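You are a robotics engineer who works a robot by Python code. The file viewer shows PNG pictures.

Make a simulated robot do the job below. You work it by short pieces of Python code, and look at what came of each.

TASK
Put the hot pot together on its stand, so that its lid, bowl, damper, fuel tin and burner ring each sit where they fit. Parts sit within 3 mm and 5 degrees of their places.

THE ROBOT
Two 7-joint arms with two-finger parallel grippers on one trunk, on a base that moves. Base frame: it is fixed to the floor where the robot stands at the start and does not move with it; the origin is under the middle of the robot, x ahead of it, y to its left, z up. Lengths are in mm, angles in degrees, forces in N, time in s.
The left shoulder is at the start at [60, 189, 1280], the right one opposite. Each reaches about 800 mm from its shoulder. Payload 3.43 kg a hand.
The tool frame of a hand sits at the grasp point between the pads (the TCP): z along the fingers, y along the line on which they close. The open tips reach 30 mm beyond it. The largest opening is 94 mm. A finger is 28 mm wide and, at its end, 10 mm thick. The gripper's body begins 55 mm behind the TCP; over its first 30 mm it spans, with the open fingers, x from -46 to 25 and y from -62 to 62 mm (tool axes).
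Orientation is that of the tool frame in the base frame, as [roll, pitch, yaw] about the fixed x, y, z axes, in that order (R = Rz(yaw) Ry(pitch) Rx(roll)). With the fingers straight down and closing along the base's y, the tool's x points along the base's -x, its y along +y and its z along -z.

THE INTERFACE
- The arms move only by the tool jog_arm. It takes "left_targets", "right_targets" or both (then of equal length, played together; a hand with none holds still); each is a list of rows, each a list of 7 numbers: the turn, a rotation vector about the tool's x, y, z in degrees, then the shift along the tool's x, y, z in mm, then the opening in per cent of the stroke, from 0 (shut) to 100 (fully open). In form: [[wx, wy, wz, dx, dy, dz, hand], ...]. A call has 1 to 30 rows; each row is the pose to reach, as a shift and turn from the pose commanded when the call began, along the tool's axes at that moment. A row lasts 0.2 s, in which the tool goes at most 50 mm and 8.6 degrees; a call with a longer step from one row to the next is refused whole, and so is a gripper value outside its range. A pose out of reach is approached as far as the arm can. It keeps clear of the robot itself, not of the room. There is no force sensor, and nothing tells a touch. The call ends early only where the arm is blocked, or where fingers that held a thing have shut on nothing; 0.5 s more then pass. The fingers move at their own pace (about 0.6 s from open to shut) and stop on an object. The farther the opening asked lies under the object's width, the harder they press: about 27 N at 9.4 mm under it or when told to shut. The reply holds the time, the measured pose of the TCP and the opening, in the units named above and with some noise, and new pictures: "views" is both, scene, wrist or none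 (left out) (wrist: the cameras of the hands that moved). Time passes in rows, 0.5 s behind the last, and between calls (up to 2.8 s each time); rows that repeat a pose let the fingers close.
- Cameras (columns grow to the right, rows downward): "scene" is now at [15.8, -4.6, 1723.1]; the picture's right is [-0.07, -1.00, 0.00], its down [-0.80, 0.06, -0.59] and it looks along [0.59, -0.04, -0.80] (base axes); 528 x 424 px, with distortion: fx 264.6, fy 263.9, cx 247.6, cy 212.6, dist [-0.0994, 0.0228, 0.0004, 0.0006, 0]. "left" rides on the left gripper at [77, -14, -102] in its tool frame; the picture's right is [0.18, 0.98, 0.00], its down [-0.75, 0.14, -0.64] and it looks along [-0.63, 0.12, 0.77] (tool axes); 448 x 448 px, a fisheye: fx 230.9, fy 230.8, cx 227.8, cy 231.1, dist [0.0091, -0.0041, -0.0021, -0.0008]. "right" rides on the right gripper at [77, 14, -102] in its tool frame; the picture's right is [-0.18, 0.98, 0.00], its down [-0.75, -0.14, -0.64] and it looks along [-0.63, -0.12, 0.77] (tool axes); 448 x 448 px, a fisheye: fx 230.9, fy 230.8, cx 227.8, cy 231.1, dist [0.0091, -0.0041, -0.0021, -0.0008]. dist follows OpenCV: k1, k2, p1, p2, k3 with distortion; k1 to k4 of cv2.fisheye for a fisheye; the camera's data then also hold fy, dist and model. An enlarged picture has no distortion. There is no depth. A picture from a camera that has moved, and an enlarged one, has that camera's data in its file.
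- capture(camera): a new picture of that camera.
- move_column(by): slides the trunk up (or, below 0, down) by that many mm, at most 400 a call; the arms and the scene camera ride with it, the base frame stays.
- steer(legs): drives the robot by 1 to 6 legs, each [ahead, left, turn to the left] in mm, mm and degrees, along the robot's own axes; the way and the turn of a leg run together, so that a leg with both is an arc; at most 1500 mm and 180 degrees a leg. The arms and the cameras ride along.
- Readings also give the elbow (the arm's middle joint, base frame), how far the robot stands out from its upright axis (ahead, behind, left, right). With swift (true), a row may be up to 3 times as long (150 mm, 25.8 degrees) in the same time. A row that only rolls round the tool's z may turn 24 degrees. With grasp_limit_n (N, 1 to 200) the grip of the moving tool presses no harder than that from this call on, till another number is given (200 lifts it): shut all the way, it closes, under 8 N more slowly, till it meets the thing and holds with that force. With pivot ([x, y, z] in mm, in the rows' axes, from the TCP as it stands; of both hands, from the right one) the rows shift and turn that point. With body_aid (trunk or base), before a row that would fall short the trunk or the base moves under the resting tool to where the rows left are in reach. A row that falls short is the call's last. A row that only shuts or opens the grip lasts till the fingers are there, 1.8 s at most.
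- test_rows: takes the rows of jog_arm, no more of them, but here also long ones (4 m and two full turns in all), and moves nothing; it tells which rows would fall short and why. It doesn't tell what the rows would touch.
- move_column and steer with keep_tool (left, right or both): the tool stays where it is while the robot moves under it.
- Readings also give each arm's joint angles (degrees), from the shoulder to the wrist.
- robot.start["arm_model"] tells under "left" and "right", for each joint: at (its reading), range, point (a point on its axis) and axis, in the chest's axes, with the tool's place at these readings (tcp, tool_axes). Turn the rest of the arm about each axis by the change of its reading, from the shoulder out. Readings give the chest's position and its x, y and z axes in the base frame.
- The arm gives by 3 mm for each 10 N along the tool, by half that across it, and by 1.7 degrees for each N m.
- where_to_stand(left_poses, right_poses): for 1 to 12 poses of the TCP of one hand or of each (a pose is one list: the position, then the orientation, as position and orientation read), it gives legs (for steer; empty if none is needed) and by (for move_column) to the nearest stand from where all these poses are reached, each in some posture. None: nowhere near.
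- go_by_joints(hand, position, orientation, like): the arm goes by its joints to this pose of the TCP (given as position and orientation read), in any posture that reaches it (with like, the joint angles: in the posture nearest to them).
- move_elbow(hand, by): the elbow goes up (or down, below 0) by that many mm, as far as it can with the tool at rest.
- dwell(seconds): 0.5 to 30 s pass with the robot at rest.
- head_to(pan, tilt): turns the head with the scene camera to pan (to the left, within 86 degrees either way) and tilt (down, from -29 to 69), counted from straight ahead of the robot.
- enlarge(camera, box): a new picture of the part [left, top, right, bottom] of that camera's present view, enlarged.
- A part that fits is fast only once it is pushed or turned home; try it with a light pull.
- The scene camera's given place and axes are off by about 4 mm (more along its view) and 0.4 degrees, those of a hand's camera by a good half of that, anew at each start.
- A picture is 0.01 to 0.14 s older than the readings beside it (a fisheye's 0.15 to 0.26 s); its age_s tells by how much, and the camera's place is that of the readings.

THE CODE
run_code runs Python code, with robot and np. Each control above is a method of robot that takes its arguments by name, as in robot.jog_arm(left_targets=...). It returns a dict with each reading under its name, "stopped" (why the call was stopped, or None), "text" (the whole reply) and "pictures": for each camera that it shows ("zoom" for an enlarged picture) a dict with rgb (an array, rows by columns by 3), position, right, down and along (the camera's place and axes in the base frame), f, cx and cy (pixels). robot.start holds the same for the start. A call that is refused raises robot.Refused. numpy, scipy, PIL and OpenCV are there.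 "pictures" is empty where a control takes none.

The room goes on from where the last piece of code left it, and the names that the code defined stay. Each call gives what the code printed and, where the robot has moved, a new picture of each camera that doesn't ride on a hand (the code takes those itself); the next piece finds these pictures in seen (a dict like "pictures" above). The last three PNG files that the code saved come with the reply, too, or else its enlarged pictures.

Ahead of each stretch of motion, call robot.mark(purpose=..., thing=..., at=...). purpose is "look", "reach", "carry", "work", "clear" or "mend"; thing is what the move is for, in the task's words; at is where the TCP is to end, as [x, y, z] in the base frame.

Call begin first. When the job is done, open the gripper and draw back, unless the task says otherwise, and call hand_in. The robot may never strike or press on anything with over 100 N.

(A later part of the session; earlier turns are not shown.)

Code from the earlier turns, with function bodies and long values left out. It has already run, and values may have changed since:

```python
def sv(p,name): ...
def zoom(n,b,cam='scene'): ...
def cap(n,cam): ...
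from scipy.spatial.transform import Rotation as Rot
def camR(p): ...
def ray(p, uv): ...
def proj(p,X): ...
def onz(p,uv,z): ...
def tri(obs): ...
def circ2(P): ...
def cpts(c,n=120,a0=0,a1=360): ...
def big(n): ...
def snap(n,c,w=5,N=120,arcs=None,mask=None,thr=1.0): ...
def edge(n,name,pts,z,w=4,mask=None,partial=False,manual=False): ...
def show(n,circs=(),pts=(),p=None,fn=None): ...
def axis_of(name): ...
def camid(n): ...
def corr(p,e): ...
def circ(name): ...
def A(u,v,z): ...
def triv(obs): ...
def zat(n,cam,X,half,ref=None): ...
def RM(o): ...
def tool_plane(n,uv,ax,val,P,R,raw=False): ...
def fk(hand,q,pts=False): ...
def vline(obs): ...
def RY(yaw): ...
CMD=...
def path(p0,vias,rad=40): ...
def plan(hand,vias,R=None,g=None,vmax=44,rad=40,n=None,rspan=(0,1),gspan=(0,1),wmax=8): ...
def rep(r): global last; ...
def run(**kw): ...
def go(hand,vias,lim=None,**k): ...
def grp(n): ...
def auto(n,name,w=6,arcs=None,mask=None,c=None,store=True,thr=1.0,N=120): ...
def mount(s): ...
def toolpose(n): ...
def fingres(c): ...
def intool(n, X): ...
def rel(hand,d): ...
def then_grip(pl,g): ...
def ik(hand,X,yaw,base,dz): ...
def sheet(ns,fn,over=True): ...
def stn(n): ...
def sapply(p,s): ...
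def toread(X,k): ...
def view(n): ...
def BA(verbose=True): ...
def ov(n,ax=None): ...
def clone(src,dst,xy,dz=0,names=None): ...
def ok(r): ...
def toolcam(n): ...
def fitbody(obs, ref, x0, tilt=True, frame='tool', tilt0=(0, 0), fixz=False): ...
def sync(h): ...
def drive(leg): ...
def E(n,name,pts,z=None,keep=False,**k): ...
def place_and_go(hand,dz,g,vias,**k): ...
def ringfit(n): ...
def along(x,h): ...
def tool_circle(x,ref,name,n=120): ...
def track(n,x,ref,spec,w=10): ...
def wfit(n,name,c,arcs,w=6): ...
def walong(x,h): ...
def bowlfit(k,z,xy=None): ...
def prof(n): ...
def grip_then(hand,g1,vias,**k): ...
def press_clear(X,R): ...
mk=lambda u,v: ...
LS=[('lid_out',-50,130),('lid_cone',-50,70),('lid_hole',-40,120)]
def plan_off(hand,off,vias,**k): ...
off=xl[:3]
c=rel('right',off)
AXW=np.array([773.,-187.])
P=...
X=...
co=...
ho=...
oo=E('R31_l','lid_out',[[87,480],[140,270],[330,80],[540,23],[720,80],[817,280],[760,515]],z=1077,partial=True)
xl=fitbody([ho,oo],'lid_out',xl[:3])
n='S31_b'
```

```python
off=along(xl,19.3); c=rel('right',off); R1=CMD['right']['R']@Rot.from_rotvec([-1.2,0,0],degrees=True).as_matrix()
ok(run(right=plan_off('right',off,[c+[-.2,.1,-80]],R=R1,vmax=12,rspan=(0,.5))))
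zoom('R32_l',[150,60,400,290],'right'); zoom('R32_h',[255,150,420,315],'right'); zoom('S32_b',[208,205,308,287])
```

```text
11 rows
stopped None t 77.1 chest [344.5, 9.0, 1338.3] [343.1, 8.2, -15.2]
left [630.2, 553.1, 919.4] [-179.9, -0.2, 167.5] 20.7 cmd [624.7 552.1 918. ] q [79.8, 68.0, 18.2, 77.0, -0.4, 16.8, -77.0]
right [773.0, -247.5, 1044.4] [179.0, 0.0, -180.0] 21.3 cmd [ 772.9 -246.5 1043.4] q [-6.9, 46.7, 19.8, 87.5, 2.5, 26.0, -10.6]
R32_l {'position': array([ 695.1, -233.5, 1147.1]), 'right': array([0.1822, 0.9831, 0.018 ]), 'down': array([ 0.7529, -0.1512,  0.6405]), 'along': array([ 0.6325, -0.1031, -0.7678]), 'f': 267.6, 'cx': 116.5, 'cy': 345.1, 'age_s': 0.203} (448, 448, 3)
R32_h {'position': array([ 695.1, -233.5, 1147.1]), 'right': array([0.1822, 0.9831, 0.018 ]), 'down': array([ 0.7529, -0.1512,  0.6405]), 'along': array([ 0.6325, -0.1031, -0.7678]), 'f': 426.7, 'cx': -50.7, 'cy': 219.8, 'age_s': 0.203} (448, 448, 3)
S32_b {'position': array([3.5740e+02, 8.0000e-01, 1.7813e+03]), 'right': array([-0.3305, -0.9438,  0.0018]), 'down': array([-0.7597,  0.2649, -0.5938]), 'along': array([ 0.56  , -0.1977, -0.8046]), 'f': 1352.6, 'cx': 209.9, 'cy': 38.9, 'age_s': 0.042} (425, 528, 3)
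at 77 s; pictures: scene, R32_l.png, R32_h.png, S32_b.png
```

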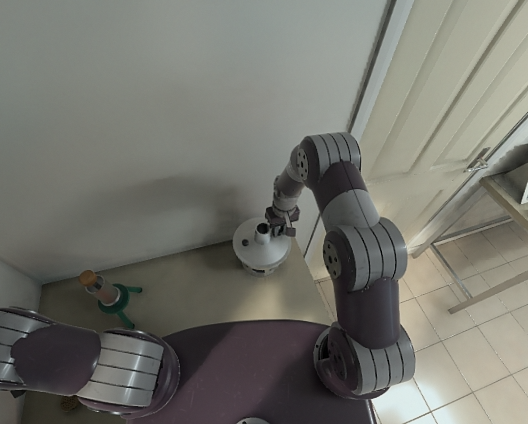

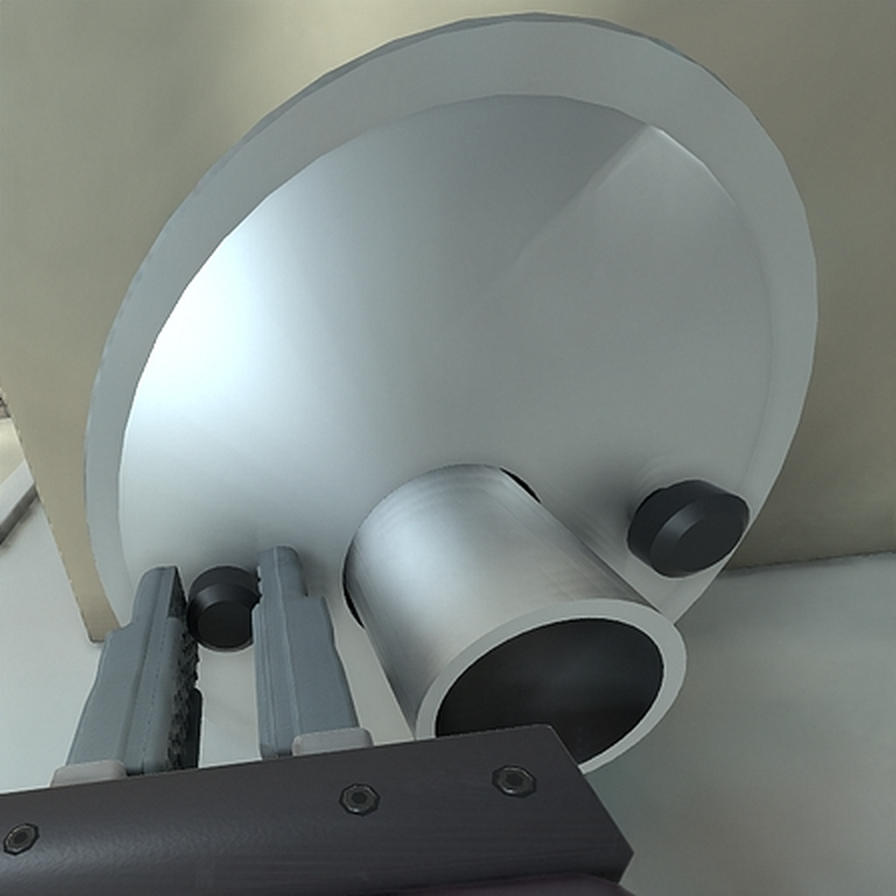

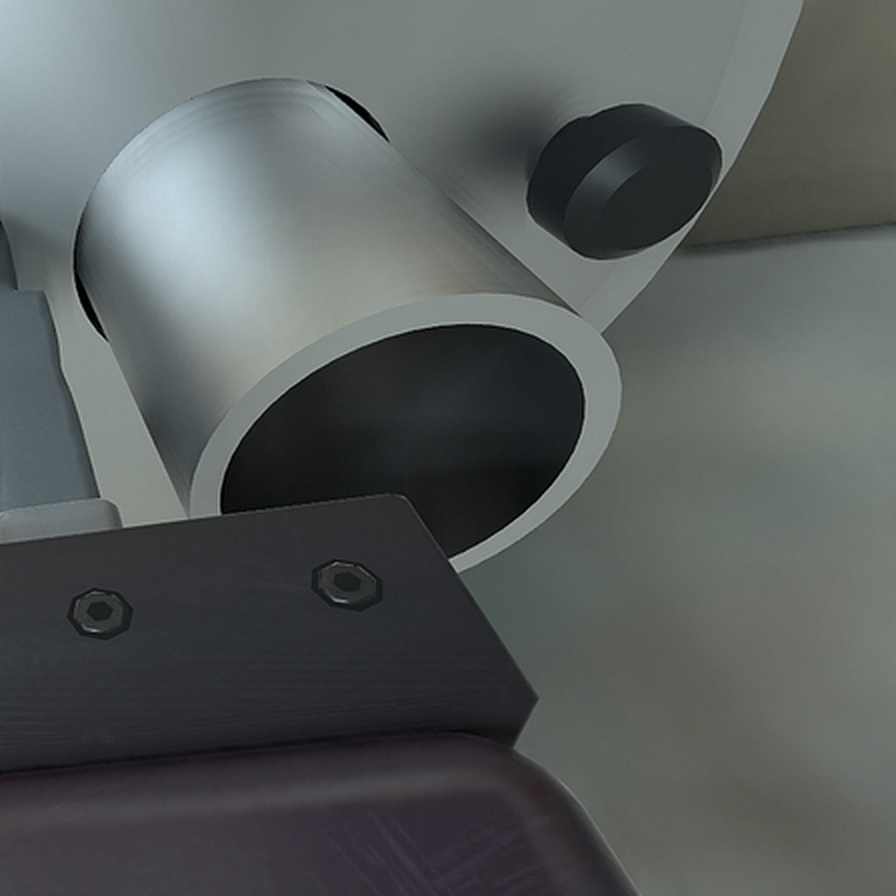

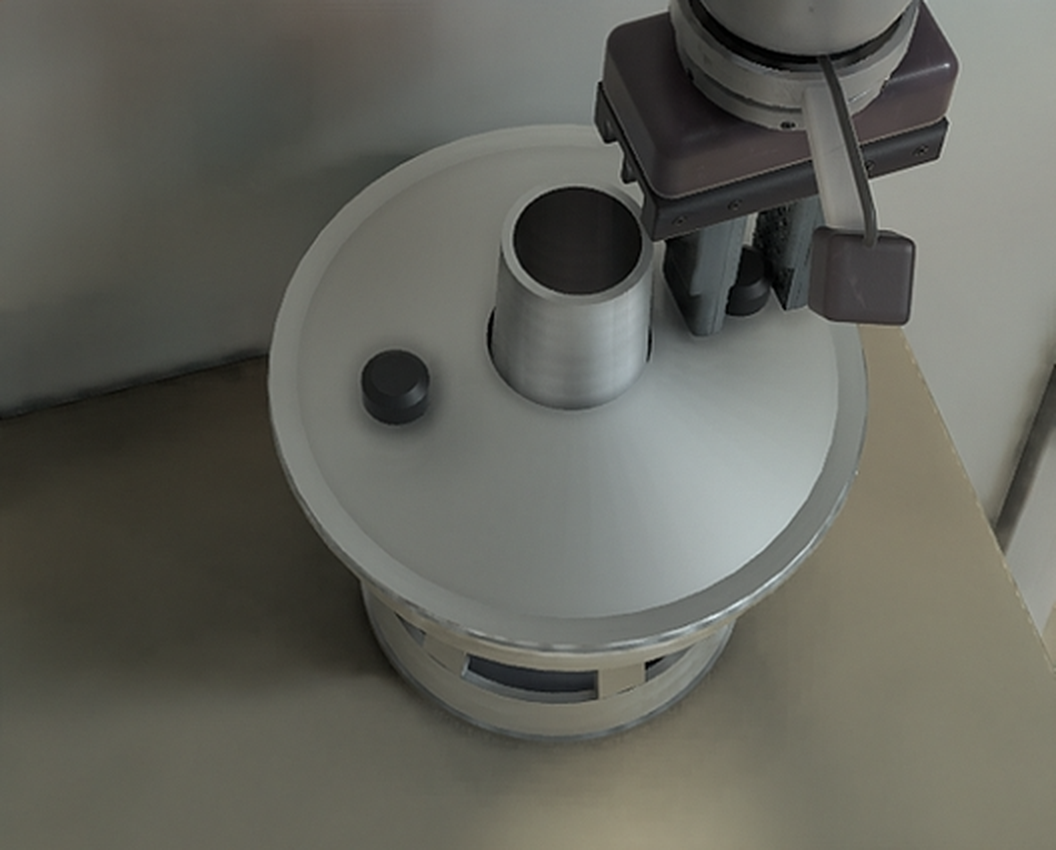

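```python
def lidcheck(k):
    co=[E(f'R{k}_h','chim_in',[[221,495],[260,415],[350,351],[470,324],[560,350],[585,405],[550,485],[460,551]],z=1075,partial=True,w=12),E(f'R{k}_h','chim_out',[[190,505],[240,395],[350,320],[490,293],[590,320],[622,395],[570,498],[470,567]],z=1075,partial=True,w=12)]
    lo=[E(f'R{k}_h','lid_hole',[[100,333],[74,265],[100,180],[180,105],[280,78],[385,133]],z=1014,partial=True),E(f'R{k}_l','lid_cone',[[125,580],[121,460],[170,300],[260,197],[380,122],[510,94],[630,115]],z=995,partial=True)]
    xl=fitbody(lo,'lid_out',[0,59,49]); xc=fitbody(co,'chim_in',[0,60,-30]); print('chimney top over lid rim',(xl[2]-xc[2]).round(2),'lid - bowl axis',(xl[:3]-along(np.r_[xc[:3],xl[3:]],-80)).round(2)); return xl,xc
lidcheck(32)
robot.mark(purpose='work',thing='lid',at=[773,-247,1041])
ok(go('right',[CMD['right']['p']+[0,0,-2.5]],n=3))
zoom('R33_l',[150,60,400,290],'right'); zoom('R33_h',[255,150,420,315],'right'); zoom('S33_b',[208,205,308,287])
xl,xc=lidcheck(33)
```

```text
R32_h chim_in z 1075 [ 770.1 -188.1   19.6] sd 0.03 74
R32_h chim_out z 1075 [ 770.1 -188.2   23.2] sd 0.05 79
R32_h lid_hole z 1014 [ 772.4 -187.4   27.1] sd 0.08 53
R32_l lid_cone z 995 [ 772.1 -187.9   89.6] sd 0.07 34
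lid_out tool [6.100e-01 5.867e+01 4.950e+01 3.000e-02 1.000e+00] rms 0.07
chim_in tool [ 1.250e+00  5.999e+01 -2.912e+01  1.000e-02  8.400e-01] rms 0.03
chimney top over lid rim 78.62 lid - bowl axis [-0.6   0.09 -1.38]
3 rows
stopped None t 77.8 chest [343.7, 9.2, 1339.1] [343.1, 8.2, -15.2]
left [630.0, 553.1, 919.3] [-179.9, -0.2, 167.5] 20.7 cmd [624.7 552.1 918. ] q [79.8, 68.0, 18.2, 77.0, -0.4, 16.8, -76.9]
right [772.9, -247.5, 1044.4] [179.0, 0.1, -180.0] 21.3 cmd [ 772.9 -246.5 1040.9] q [-6.8, 46.9, 19.8, 87.4, 2.5, 26.0, -10.6]
R33_l {'position': array([ 695. , -233.5, 1147. ]), 'right': array([0.1822, 0.9831, 0.0183]), 'down': array([ 0.7523, -0.1513,  0.6412]), 'along': array([ 0.6331, -0.1031, -0.7672]), 'f': 267.6, 'cx': 116.5, 'cy': 345.1, 'age_s': 0.201} (448, 448, 3)
R33_h {'position': array([ 695. , -233.5, 1147. ]), 'right': array([0.1822, 0.9831, 0.0183]), 'down': array([ 0.7523, -0.1513,  0.6412]), 'along': array([ 0.6331, -0.1031, -0.7672]), 'f': 426.7, 'cx': -50.7, 'cy': 219.8, 'age_s': 0.201} (448, 448, 3)
S33_b {'position': array([3.5650e+02, 1.2000e+00, 1.7813e+03]), 'right': array([-0.3305, -0.9438,  0.0018]), 'down': array([-0.7594,  0.2648, -0.5943]), 'along': array([ 0.5604, -0.1978, -0.8042]), 'f': 1352.6, 'cx': 209.9, 'cy': 38.9, 'age_s': 0.039} (425, 528, 3)
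R33_h chim_in z 1075 [ 770.2 -188.2   19.7] sd 0.04 79
R33_h chim_out z 1075 [ 770.3 -188.2   23.2] sd 0.04 77
R33_h lid_hole z 1014 [ 772.4 -187.4   27. ] sd 0.08 53
R33_l lid_cone z 995 [ 772.1 -187.9   89.7] sd 0.06 37
lid_out tool [ 0.67 58.64 49.57 -0.09  1.13] rms 0.07
chim_in tool [ 1.160e+00  5.989e+01 -2.923e+01 -5.000e-02  8.700e-01] rms 0.03
chimney top over lid rim 78.8 lid - bowl axis [-0.62  0.33 -1.2 ]
at 78 s; pictures: scene, R33_l.png, R33_h.png, S33_b.png
```

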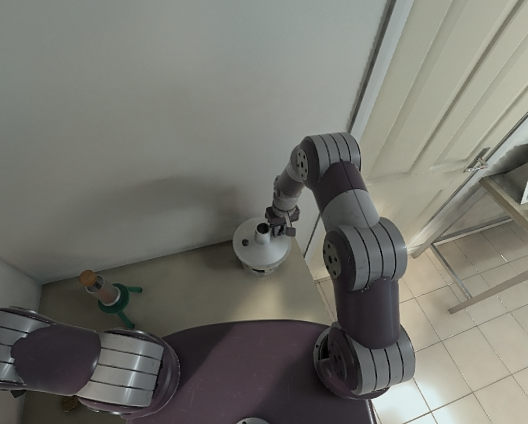

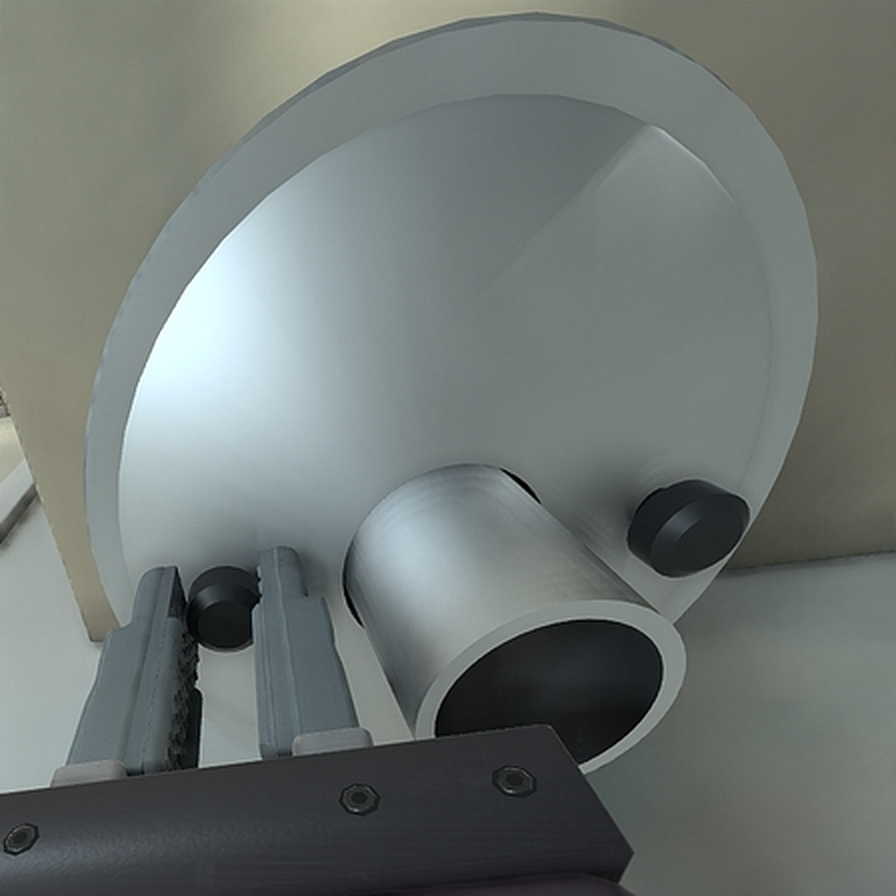

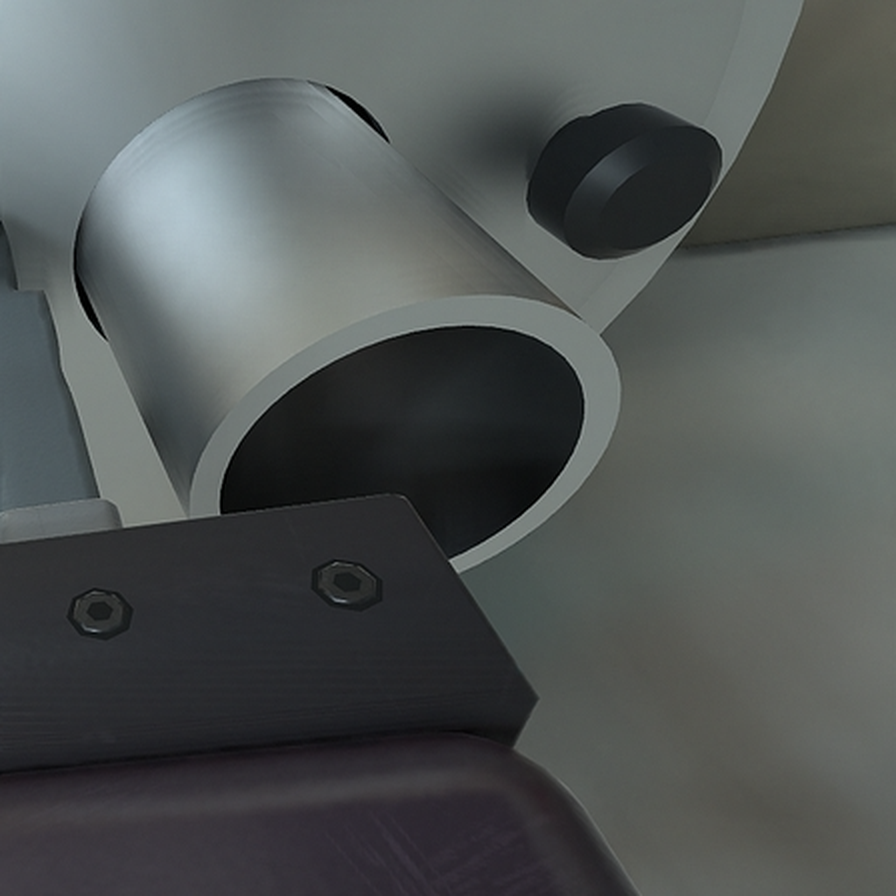

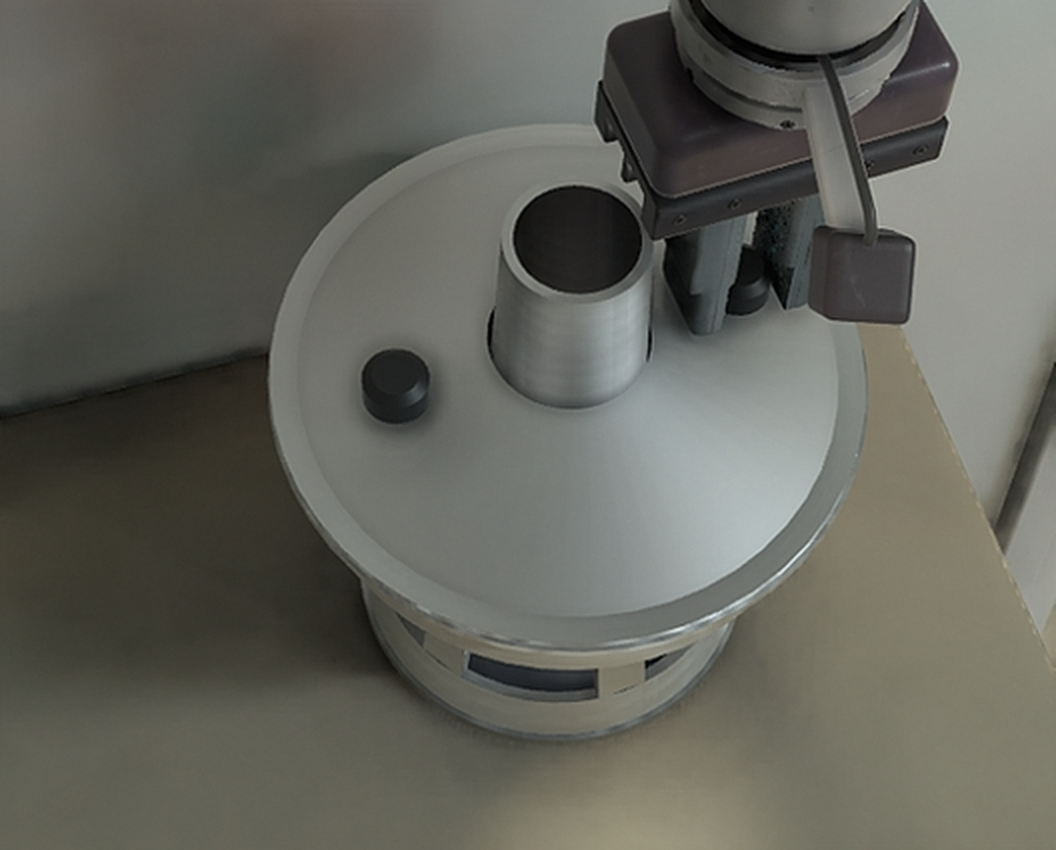

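```python
def dampfit(n):
    z=toolpose(n)[0][2]
    o=[E(n,'damp_disc',[[140,430],[190,290],[300,202],[435,177],[580,210],[690,310],[728,440],[435,702]],z=round(z-38),mask=lambda u,v:v<480 or 365<u<505),E(n,'damp_top',[[360,590],[390,552],[435,541],[490,560],[520,610],[490,667],[435,685],[375,660]],z=round(z-12),mask=lambda u,v:u>365),E(n,'damp_lo',[[345,470],[385,441],[435,432],[490,445],[535,485]],z=round(z-25),partial=True)]
    return fitbody(o,'damp_plug',[0,0,50])
xd=dampfit('L30_d'); sync('left'); c=CMD['left']['p']; print(c)
L=plan('left',[[c[0],c[1]-5,1080],[640,370,1165],[700,110,1170],[773,-186.4,1172],[773,-186.4,1152]],rad=[90,90,100,12],vmax=44); n=len(L[0])
cr=CMD['right']['p']; Rr=plan('right',[cr+[0,-2,45],[690,-355,1130]],R=RY(0),g=30,rad=22,vmax=24,gspan=(0,.001),rspan=(.3,1))
rows=[[0,0,0,0,0,-2,30/.94]]+[r_ if r_[5]<-2.5 else r_[:5]+[-2.5,r_[6]] for r_ in Rr[0]]; rows+=[rows[-1]]*(n-len(rows)); Rr=(rows,Rr[1])
XL=c+np.array(L[0])[:,3:6]@CMD['left']['R'].T; print(n,'press clearance',press_clear(XL,CMD['left']['R']).min()); assert press_clear(XL,CMD['left']['R']).min()>18
robot.mark(purpose='carry',thing='damper',at=[773,-186,1115])
ok(run(left=L,right=Rr))
zoom('L34_d',[170,130,290,250],'left'); zoom('L34_l',[95,30,365,290],'left'); zat('R34_d','right',[773,-187,1045],62); zoom('S34_b',[208,195,308,287])
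```

```text
L30_d damp_disc z 880 [630.6 553.6  29.3] sd 0.04 71
L30_d damp_top z 906 [630.5 553.6   7.6] sd 0.03 85
L30_d damp_lo z 893 [630.5 553.6  10.8] sd 0.04 33
damp_plug tool [ 0.32 -0.11 49.06  0.11 -0.37] rms 0.04
[629.85462659 553.38503896 918.70175066]
26 press clearance 24.476552611004934
26 rows
stopped None t 84.0 chest [345.1, 5.3, 1337.1] [343.1, 8.2, -15.2]
left [767.8, -185.8, 1151.9] [-180.0, -0.2, 167.5] 20.7 cmd [ 773.  -186.4 1152. ] q [-33.4, 43.8, 9.7, 80.2, 0.2, 46.3, 35.8]
right [689.2, -354.0, 1130.5] [179.9, 0.0, -180.0] 30.2 cmd [ 690. -355. 1130.] q [10.5, 27.2, 21.1, 103.4, 0.0, 28.1, -25.8]
L34_d {'position': array([ 689.5, -184. , 1253.4]), 'right': array([ 3.590e-02,  9.994e-01, -6.000e-04]), 'down': array([ 0.7673, -0.0272,  0.6407]), 'along': array([ 0.6403, -0.0235, -0.7678]), 'f': 787.3, 'cx': 215.2, 'cy': 379.7, 'age_s': 0.189} (448, 448, 3)
L34_l {'position': array([ 689.5, -184. , 1253.4]), 'right': array([ 3.590e-02,  9.994e-01, -6.000e-04]), 'down': array([ 0.7673, -0.0272,  0.6407]), 'along': array([ 0.6403, -0.0235, -0.7678]), 'f': 231.5, 'cx': 218.4, 'cy': 357.6, 'age_s': 0.189} (448, 448, 3)
R34_d [319, 150, 443, 274]
S34_b {'position': array([ 357.7,   -3.9, 1781.2]), 'right': array([-3.305e-01, -9.438e-01, -6.000e-04]), 'down': array([-0.7598,  0.2665, -0.593 ]), 'along': array([ 0.5599, -0.1955, -0.8052]), 'f': 1205.7, 'cx': 215.8, 'cy': 80.8, 'age_s': 0.033} (425, 528, 3)
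at 84 s; pictures: scene, L34_l.png, R34_d.png, S34_b.png
```

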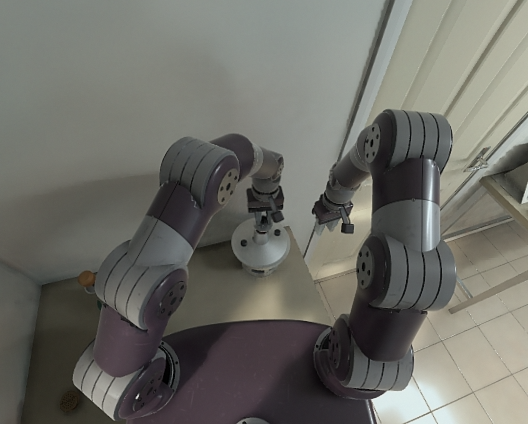

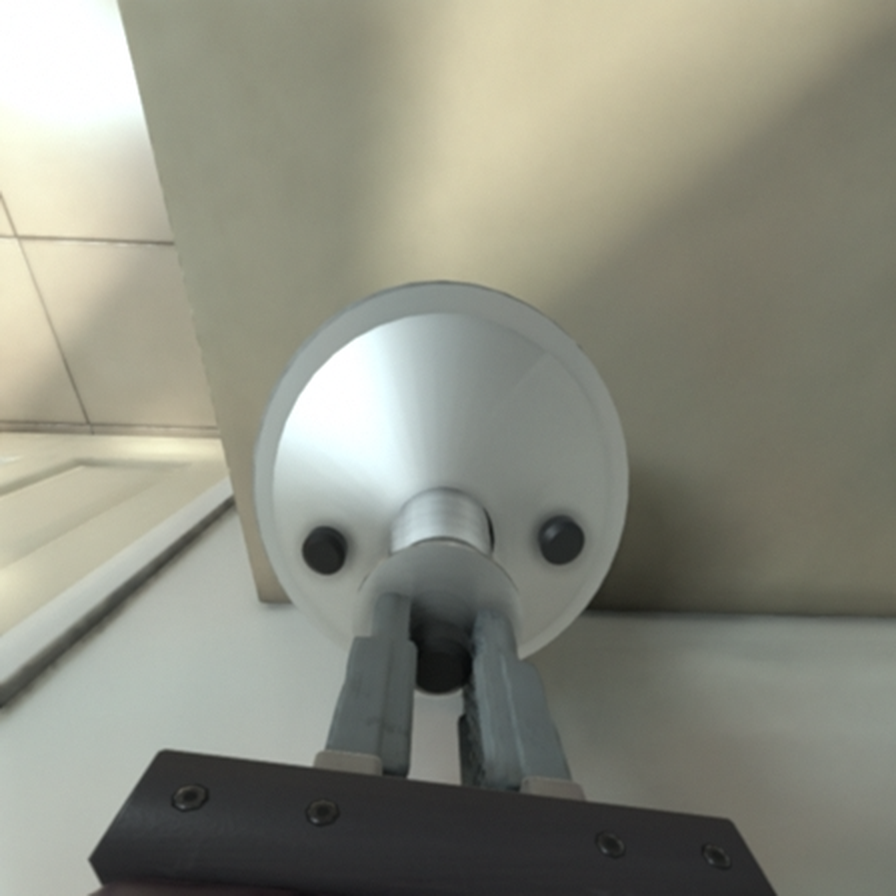

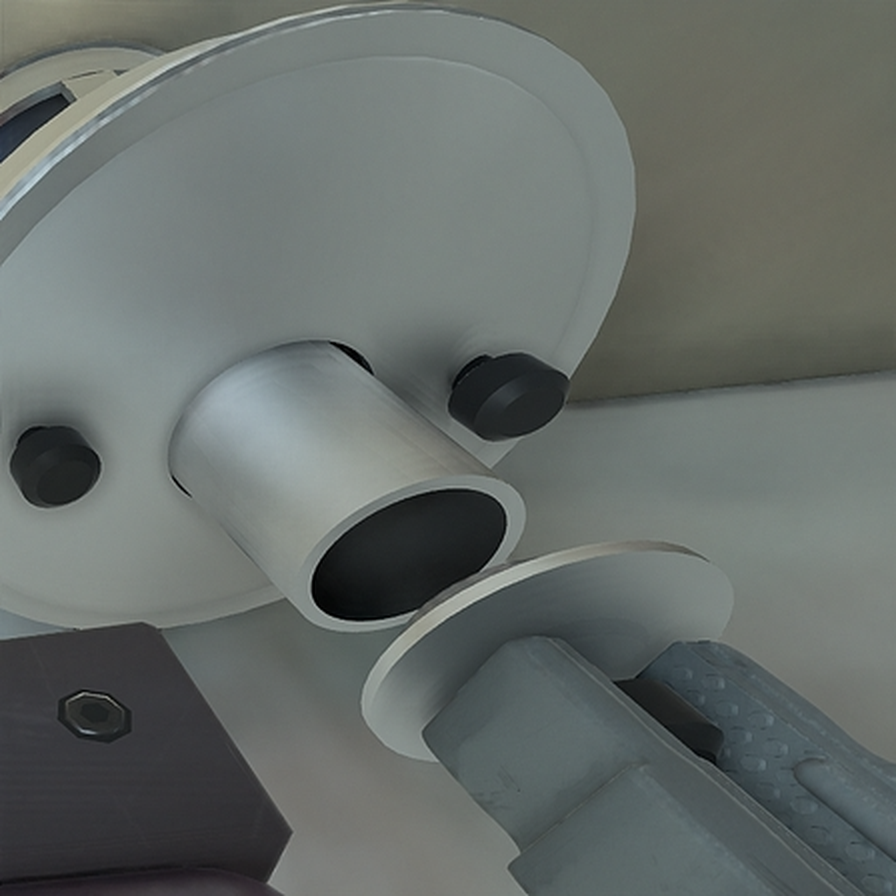

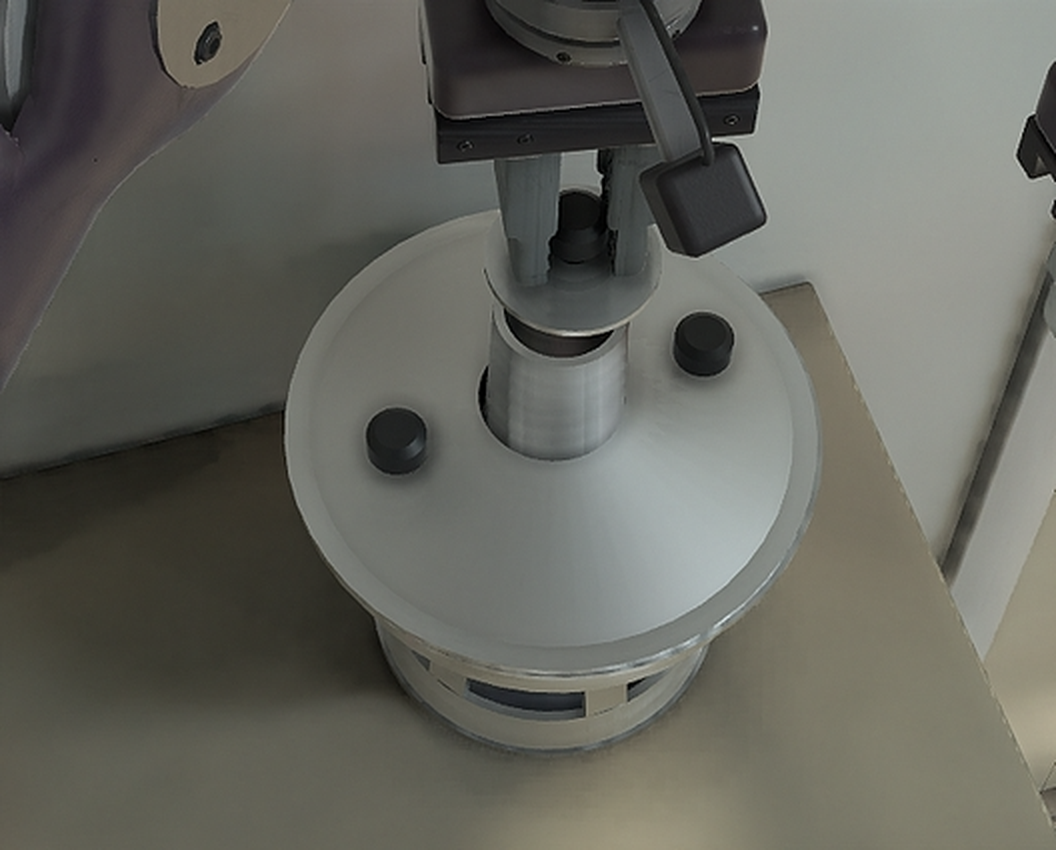

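```python
xd=dampfit('L34_d')
n='R34_d'
cR=[E(n,'chim_in',[[311,585],[345,537],[400,503],[460,489],[507,518],[480,570],[400,616],[350,620]],z=1075,mask=lambda u,v:not(410<u<485 and v>560)),E(n,'chim_out',[[299,590],[335,530],[400,490],[470,474],[526,515],[350,632]],z=1075,mask=lambda u,v:not(400<u<520 and v>550))]
dR=[E(n,'damp_disc',[[366,715],[400,657],[470,605],[560,568],[650,551],[715,563],[734,600],[720,637],[385,745],[425,760]],z=1115,mask=lambda u,v:not(430<u<720 and v>635))]
lR=[E(n,'lid_hole',[[185,490],[168,455],[190,402],[250,355],[320,340],[370,368]],z=1015,partial=True),E(n,'lid_cone',[[10,255],[100,168],[200,104],[300,68],[400,56],[480,68]],z=996,partial=True),E(n,'lid_out',[[570,55],[620,115],[636,200],[615,290],[575,365]],z=996,partial=True)]
a=fitbody(cR,'chim_in',[771,-187,1075],frame='w',tilt=False); b=fitbody(dR,'damp_plug',[766,-187,1103],frame='w',tilt=False); l=fitbody(lR,'lid_out',[771,-187,996],frame='w',tilt=False); print('R',(a-b).round(1),'lid-chim',(l-a).round(1))
n='S34_b'
cS=[E(n,'chim_in',[[506,320],[525,346],[560,358],[595,349],[612,335]],z=1075,partial=True)]
dS=[E(n,'damp_disc',[[486,270],[510,310],[570,330],[630,313],[660,275]],z=1115,partial=True,w=3)]
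a2=fitbody(cS,'chim_in',a,frame='w',tilt=False,fixz=True); b2=fitbody(dS,'damp_plug',b,frame='w',tilt=False,fixz=True); print('S',(a2-b2).round(1))
n='L34_l'
lL=[E(n,'lid_cone',[[285,565],[273,490],[300,390],[360,332],[440,312]],z=996,partial=True),E(n,'lid_out',[[575,340],[618,410],[630,490],[615,570],[570,632]],z=996,partial=True),E(n,'lid_hole',[[391,530],[410,500],[442,488],[475,500],[495,540]],z=1015,partial=True)]
x=fitbody(lL,'lid_out',[-5,0,156],tilt=False); print('L (lid)',(CMD['left']['R']@(x-xd[:3])).round(1))
```

```text
L34_d damp_disc z 1113 [ 768.7 -186.7   29.3] sd 0.03 49
L34_d damp_top z 1139 [ 768.6 -186.7    7.6] sd 0.04 78
L34_d damp_lo z 1126 [ 768.5 -186.7   10.8] sd 0.04 32
damp_plug tool [ 1.300e-01 -1.000e-01  4.917e+01  1.000e-02 -3.200e-01] rms 0.04
R34_d chim_in z 1075 [ 774.1 -185.4   20.1] sd 0.07 102
R34_d chim_out z 1075 [ 774.1 -185.4   23.7] sd 0.06 79
R34_d damp_disc z 1115 [ 768.4 -187.8   29.5] sd 0.06 72
R34_d lid_hole z 1015 [ 774.8 -184.4   27.1] sd 0.08 55
R34_d lid_cone z 996 [ 774.  -184.9   89.9] sd 0.07 25
R34_d lid_out z 996 [ 774.6 -185.6   99.8] sd 0.06 21
chim_in w [ 769.44 -185.79 1078.2 ] rms 0.04
damp_plug w [ 764.89 -187.32 1104.05] rms 0.05
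lid_out w [ 770.19 -184.45  999.31] rms 0.06
R [  4.5   1.5 -25.9] lid-chim [  0.7   1.3 -78.9]
S34_b chim_in z 1075 [ 774.2 -196.6   19.9] sd 0.08 43
S34_b damp_disc z 1115 [ 768.4 -196.8   29.3] sd 0.07 38
chim_in w [ 768.11 -185.47 1078.2 ] rms 0.07
damp_plug w [ 763.2  -186.41 1104.05] rms 0.11
S [  4.9   0.9 -25.9]
L34_l lid_cone z 996 [ 772.4 -186.    88. ] sd 0.10 31
L34_l lid_out z 996 [ 773.4 -184.4   97.5] sd 0.13 30
L34_l lid_hole z 1015 [ 772.9 -184.7   26.5] sd 0.21 44
lid_out tool [ -4.07   3.32 154.14] rms 0.23
L (lid) [   4.8    2.5 -105. ]
at 84 s; pictures: none, as the robot has not moved
```

```python
c=CMD['left']['p']
ok(go('left',[c+[4.7,1.1,-10],c+[4.7,1.1,-37.5]],vmax=8,rad=7))
zoom('L35_d',[170,130,290,250],'left'); xd=dampfit('L35_d'); zoom('R35_d',[319,150,443,274],'right'); zoom('S35_b',[208,195,308,287])
```

```text
8 rows
stopped None t 85.6 chest [344.8, 5.4, 1337.2] [343.1, 8.2, -15.2]
left [771.7, -185.0, 1115.1] [-179.9, -0.1, 167.5] 20.7 cmd [ 777.7 -185.3 1114.5] q [-32.9, 47.8, 11.2, 78.3, 0.2, 42.6, 35.3]
right [689.3, -354.5, 1130.4] [179.9, 0.0, -180.0] 30.2 cmd [ 690. -355. 1130.] q [10.6, 27.3, 21.1, 103.3, 0.1, 28.2, -25.9]
L35_d {'position': array([ 694.9, -183.4, 1218.1]), 'right': array([ 3.580e-02,  9.994e-01, -7.000e-04]), 'down': array([ 0.7665, -0.0271,  0.6417]), 'along': array([ 0.6413, -0.0236, -0.767 ]), 'f': 787.3, 'cx': 215.2, 'cy': 379.7, 'age_s': 0.171} (448, 448, 3)
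L35_d damp_disc z 1078 [ 774.2 -186.2   29.3] sd 0.05 54
L35_d damp_top z 1104 [ 774.  -186.1    7.6] sd 0.04 79
L35_d damp_lo z 1091 [ 773.9 -186.1   10.7] sd 0.03 32
damp_plug tool [ 1.100e-01 -1.800e-01  4.918e+01  4.000e-02 -1.800e-01] rms 0.05
R35_d {'position': array([ 612.1, -340.7, 1234.2]), 'right': array([0.1824, 0.9832, 0.0012]), 'down': array([ 0.7531, -0.1406,  0.6426]), 'along': array([ 0.632 , -0.1163, -0.7661]), 'f': 438.8, 'cx': -183.3, 'cy': 283.1, 'age_s': 0.21} (448, 448, 3)
S35_b {'position': array([ 357.4,   -3.9, 1781.3]), 'right': array([-3.305e-01, -9.438e-01, -7.000e-04]), 'down': array([-0.7597,  0.2664, -0.5932]), 'along': array([ 0.56  , -0.1955, -0.8051]), 'f': 1205.7, 'cx': 215.8, 'cy': 80.8, 'age_s': 0.048} (425, 528, 3)
at 86 s; pictures: scene, L35_d.png, R35_d.png, S35_b.png
```

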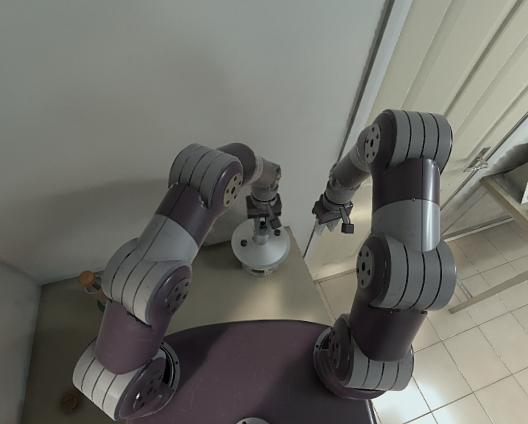

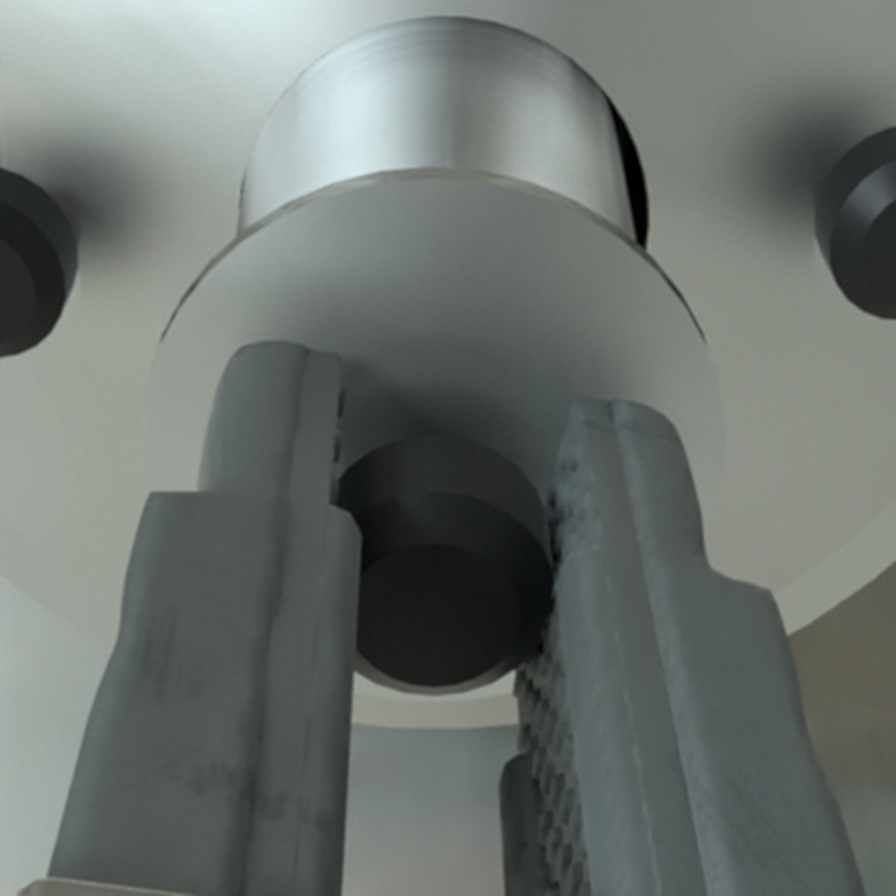

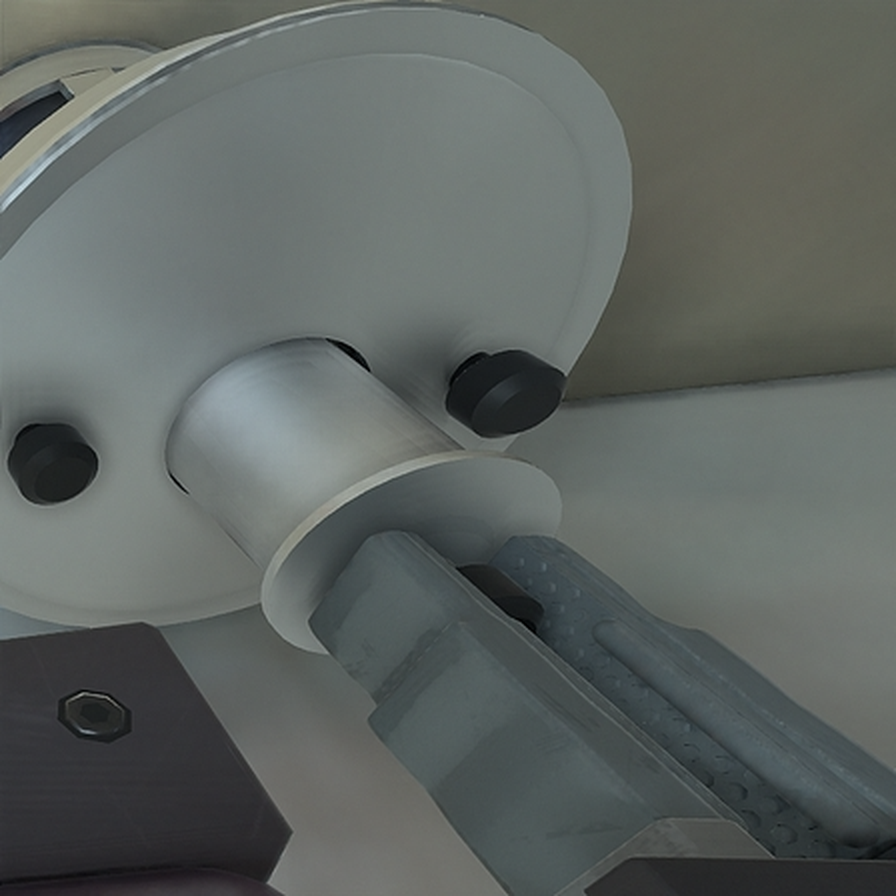

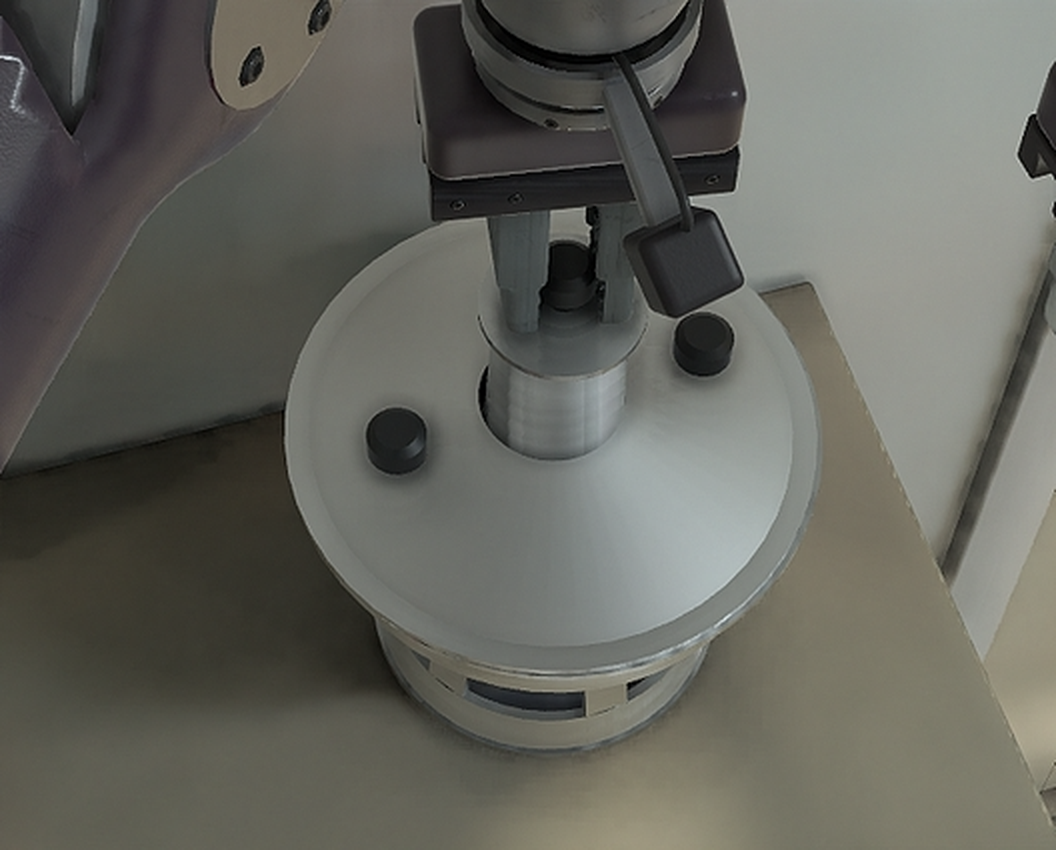

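```python
def dcheck(n,m=lambda u,v:not(305<u<560 and v>530)):
    dR=[E(n,'damp_disc',[[266,605],[295,550],[350,503],[420,470],[490,456],[545,475],[562,510],[285,640]],z=1079,mask=m)]
    lR=[E(n,'lid_hole',[[183,488],[165,452],[187,399],[247,352],[317,337],[367,365]],z=1015,partial=True),E(n,'lid_cone',[[10,252],[100,165],[200,101],[300,65],[400,53],[480,65]],z=996,partial=True),E(n,'lid_out',[[567,53],[617,113],[633,198],[612,288],[572,363]],z=996,partial=True)]
    b=fitbody(dR,'damp_disc',[770,-186,1081],frame='w',tilt=False); l2=fitbody(lR,'lid_out',[771,-187,996],frame='w',tilt=False); print('disc top - chimney top',(b-(l2+a-l)).round(1))
dcheck('R35_d')
```

```text
R35_d damp_disc z 1079 [ 772.3 -188.7   29.4] sd 0.05 64
R35_d lid_hole z 1015 [ 773.9 -186.    27.1] sd 0.08 57
R35_d lid_cone z 996 [ 773.2 -186.4   89.8] sd 0.05 24
R35_d lid_out z 996 [ 773.8 -187.2   99.6] sd 0.06 20
damp_disc w [ 769.56 -187.25 1080.3 ] rms 0.05
lid_out w [ 769.75 -185.51  998.64] rms 0.07
disc top - chimney top [ 0.6 -0.4  2.8]
at 86 s; pictures: none, as the robot has not moved
```

```python
robot.mark(purpose='clear',thing='damper',at=[685,0,1180])
c=CMD['left']['p']; L=grip_then('left',42,[c+[0,0,58],[690,0,1180]],rad=25,vmax=36,g=94,gspan=(.2,.9))
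ok(run(left=L,right=plan('right',[[660,-385,1150]],g=94,n=len(L[0]))))
zoom('S36_b',[216,203,304,283]); zat('R36_d','right',[773,-187,1000],75); zat('L36_d','left',[773,-187,1000],75); 
```

```text
12 rows
stopped None t 88.7 chest [344.1, 6.9, 1342.0] [343.1, 8.2, -15.2]
left [684.6, 1.0, 1179.2] [180.0, -0.1, 167.2] 93.1 cmd [ 690.    0. 1180.] q [-21.1, 10.3, 21.2, 123.0, 0.0, 25.7, 23.6]
right [659.3, -383.7, 1150.9] [179.9, 0.1, 179.7] 92.3 cmd [ 660. -385. 1150.] q [16.9, 22.5, 22.5, 105.4, 0.1, 29.4, -31.8]
S36_b {'position': array([ 357.1,   -3.5, 1783.9]), 'right': array([-3.305e-01, -9.438e-01, -5.000e-04]), 'down': array([-0.7596,  0.2663, -0.5933]), 'along': array([ 0.5601, -0.1957, -0.805 ]), 'f': 1388.0, 'cx': 198.1, 'cy': 50.5, 'age_s': 0.056} (425, 528, 3)
R36_d [298, 125, 448, 275]
L36_d [33, 126, 183, 276]
at 89 s; pictures: scene, S36_b.png, R36_d.png, L36_d.png
```

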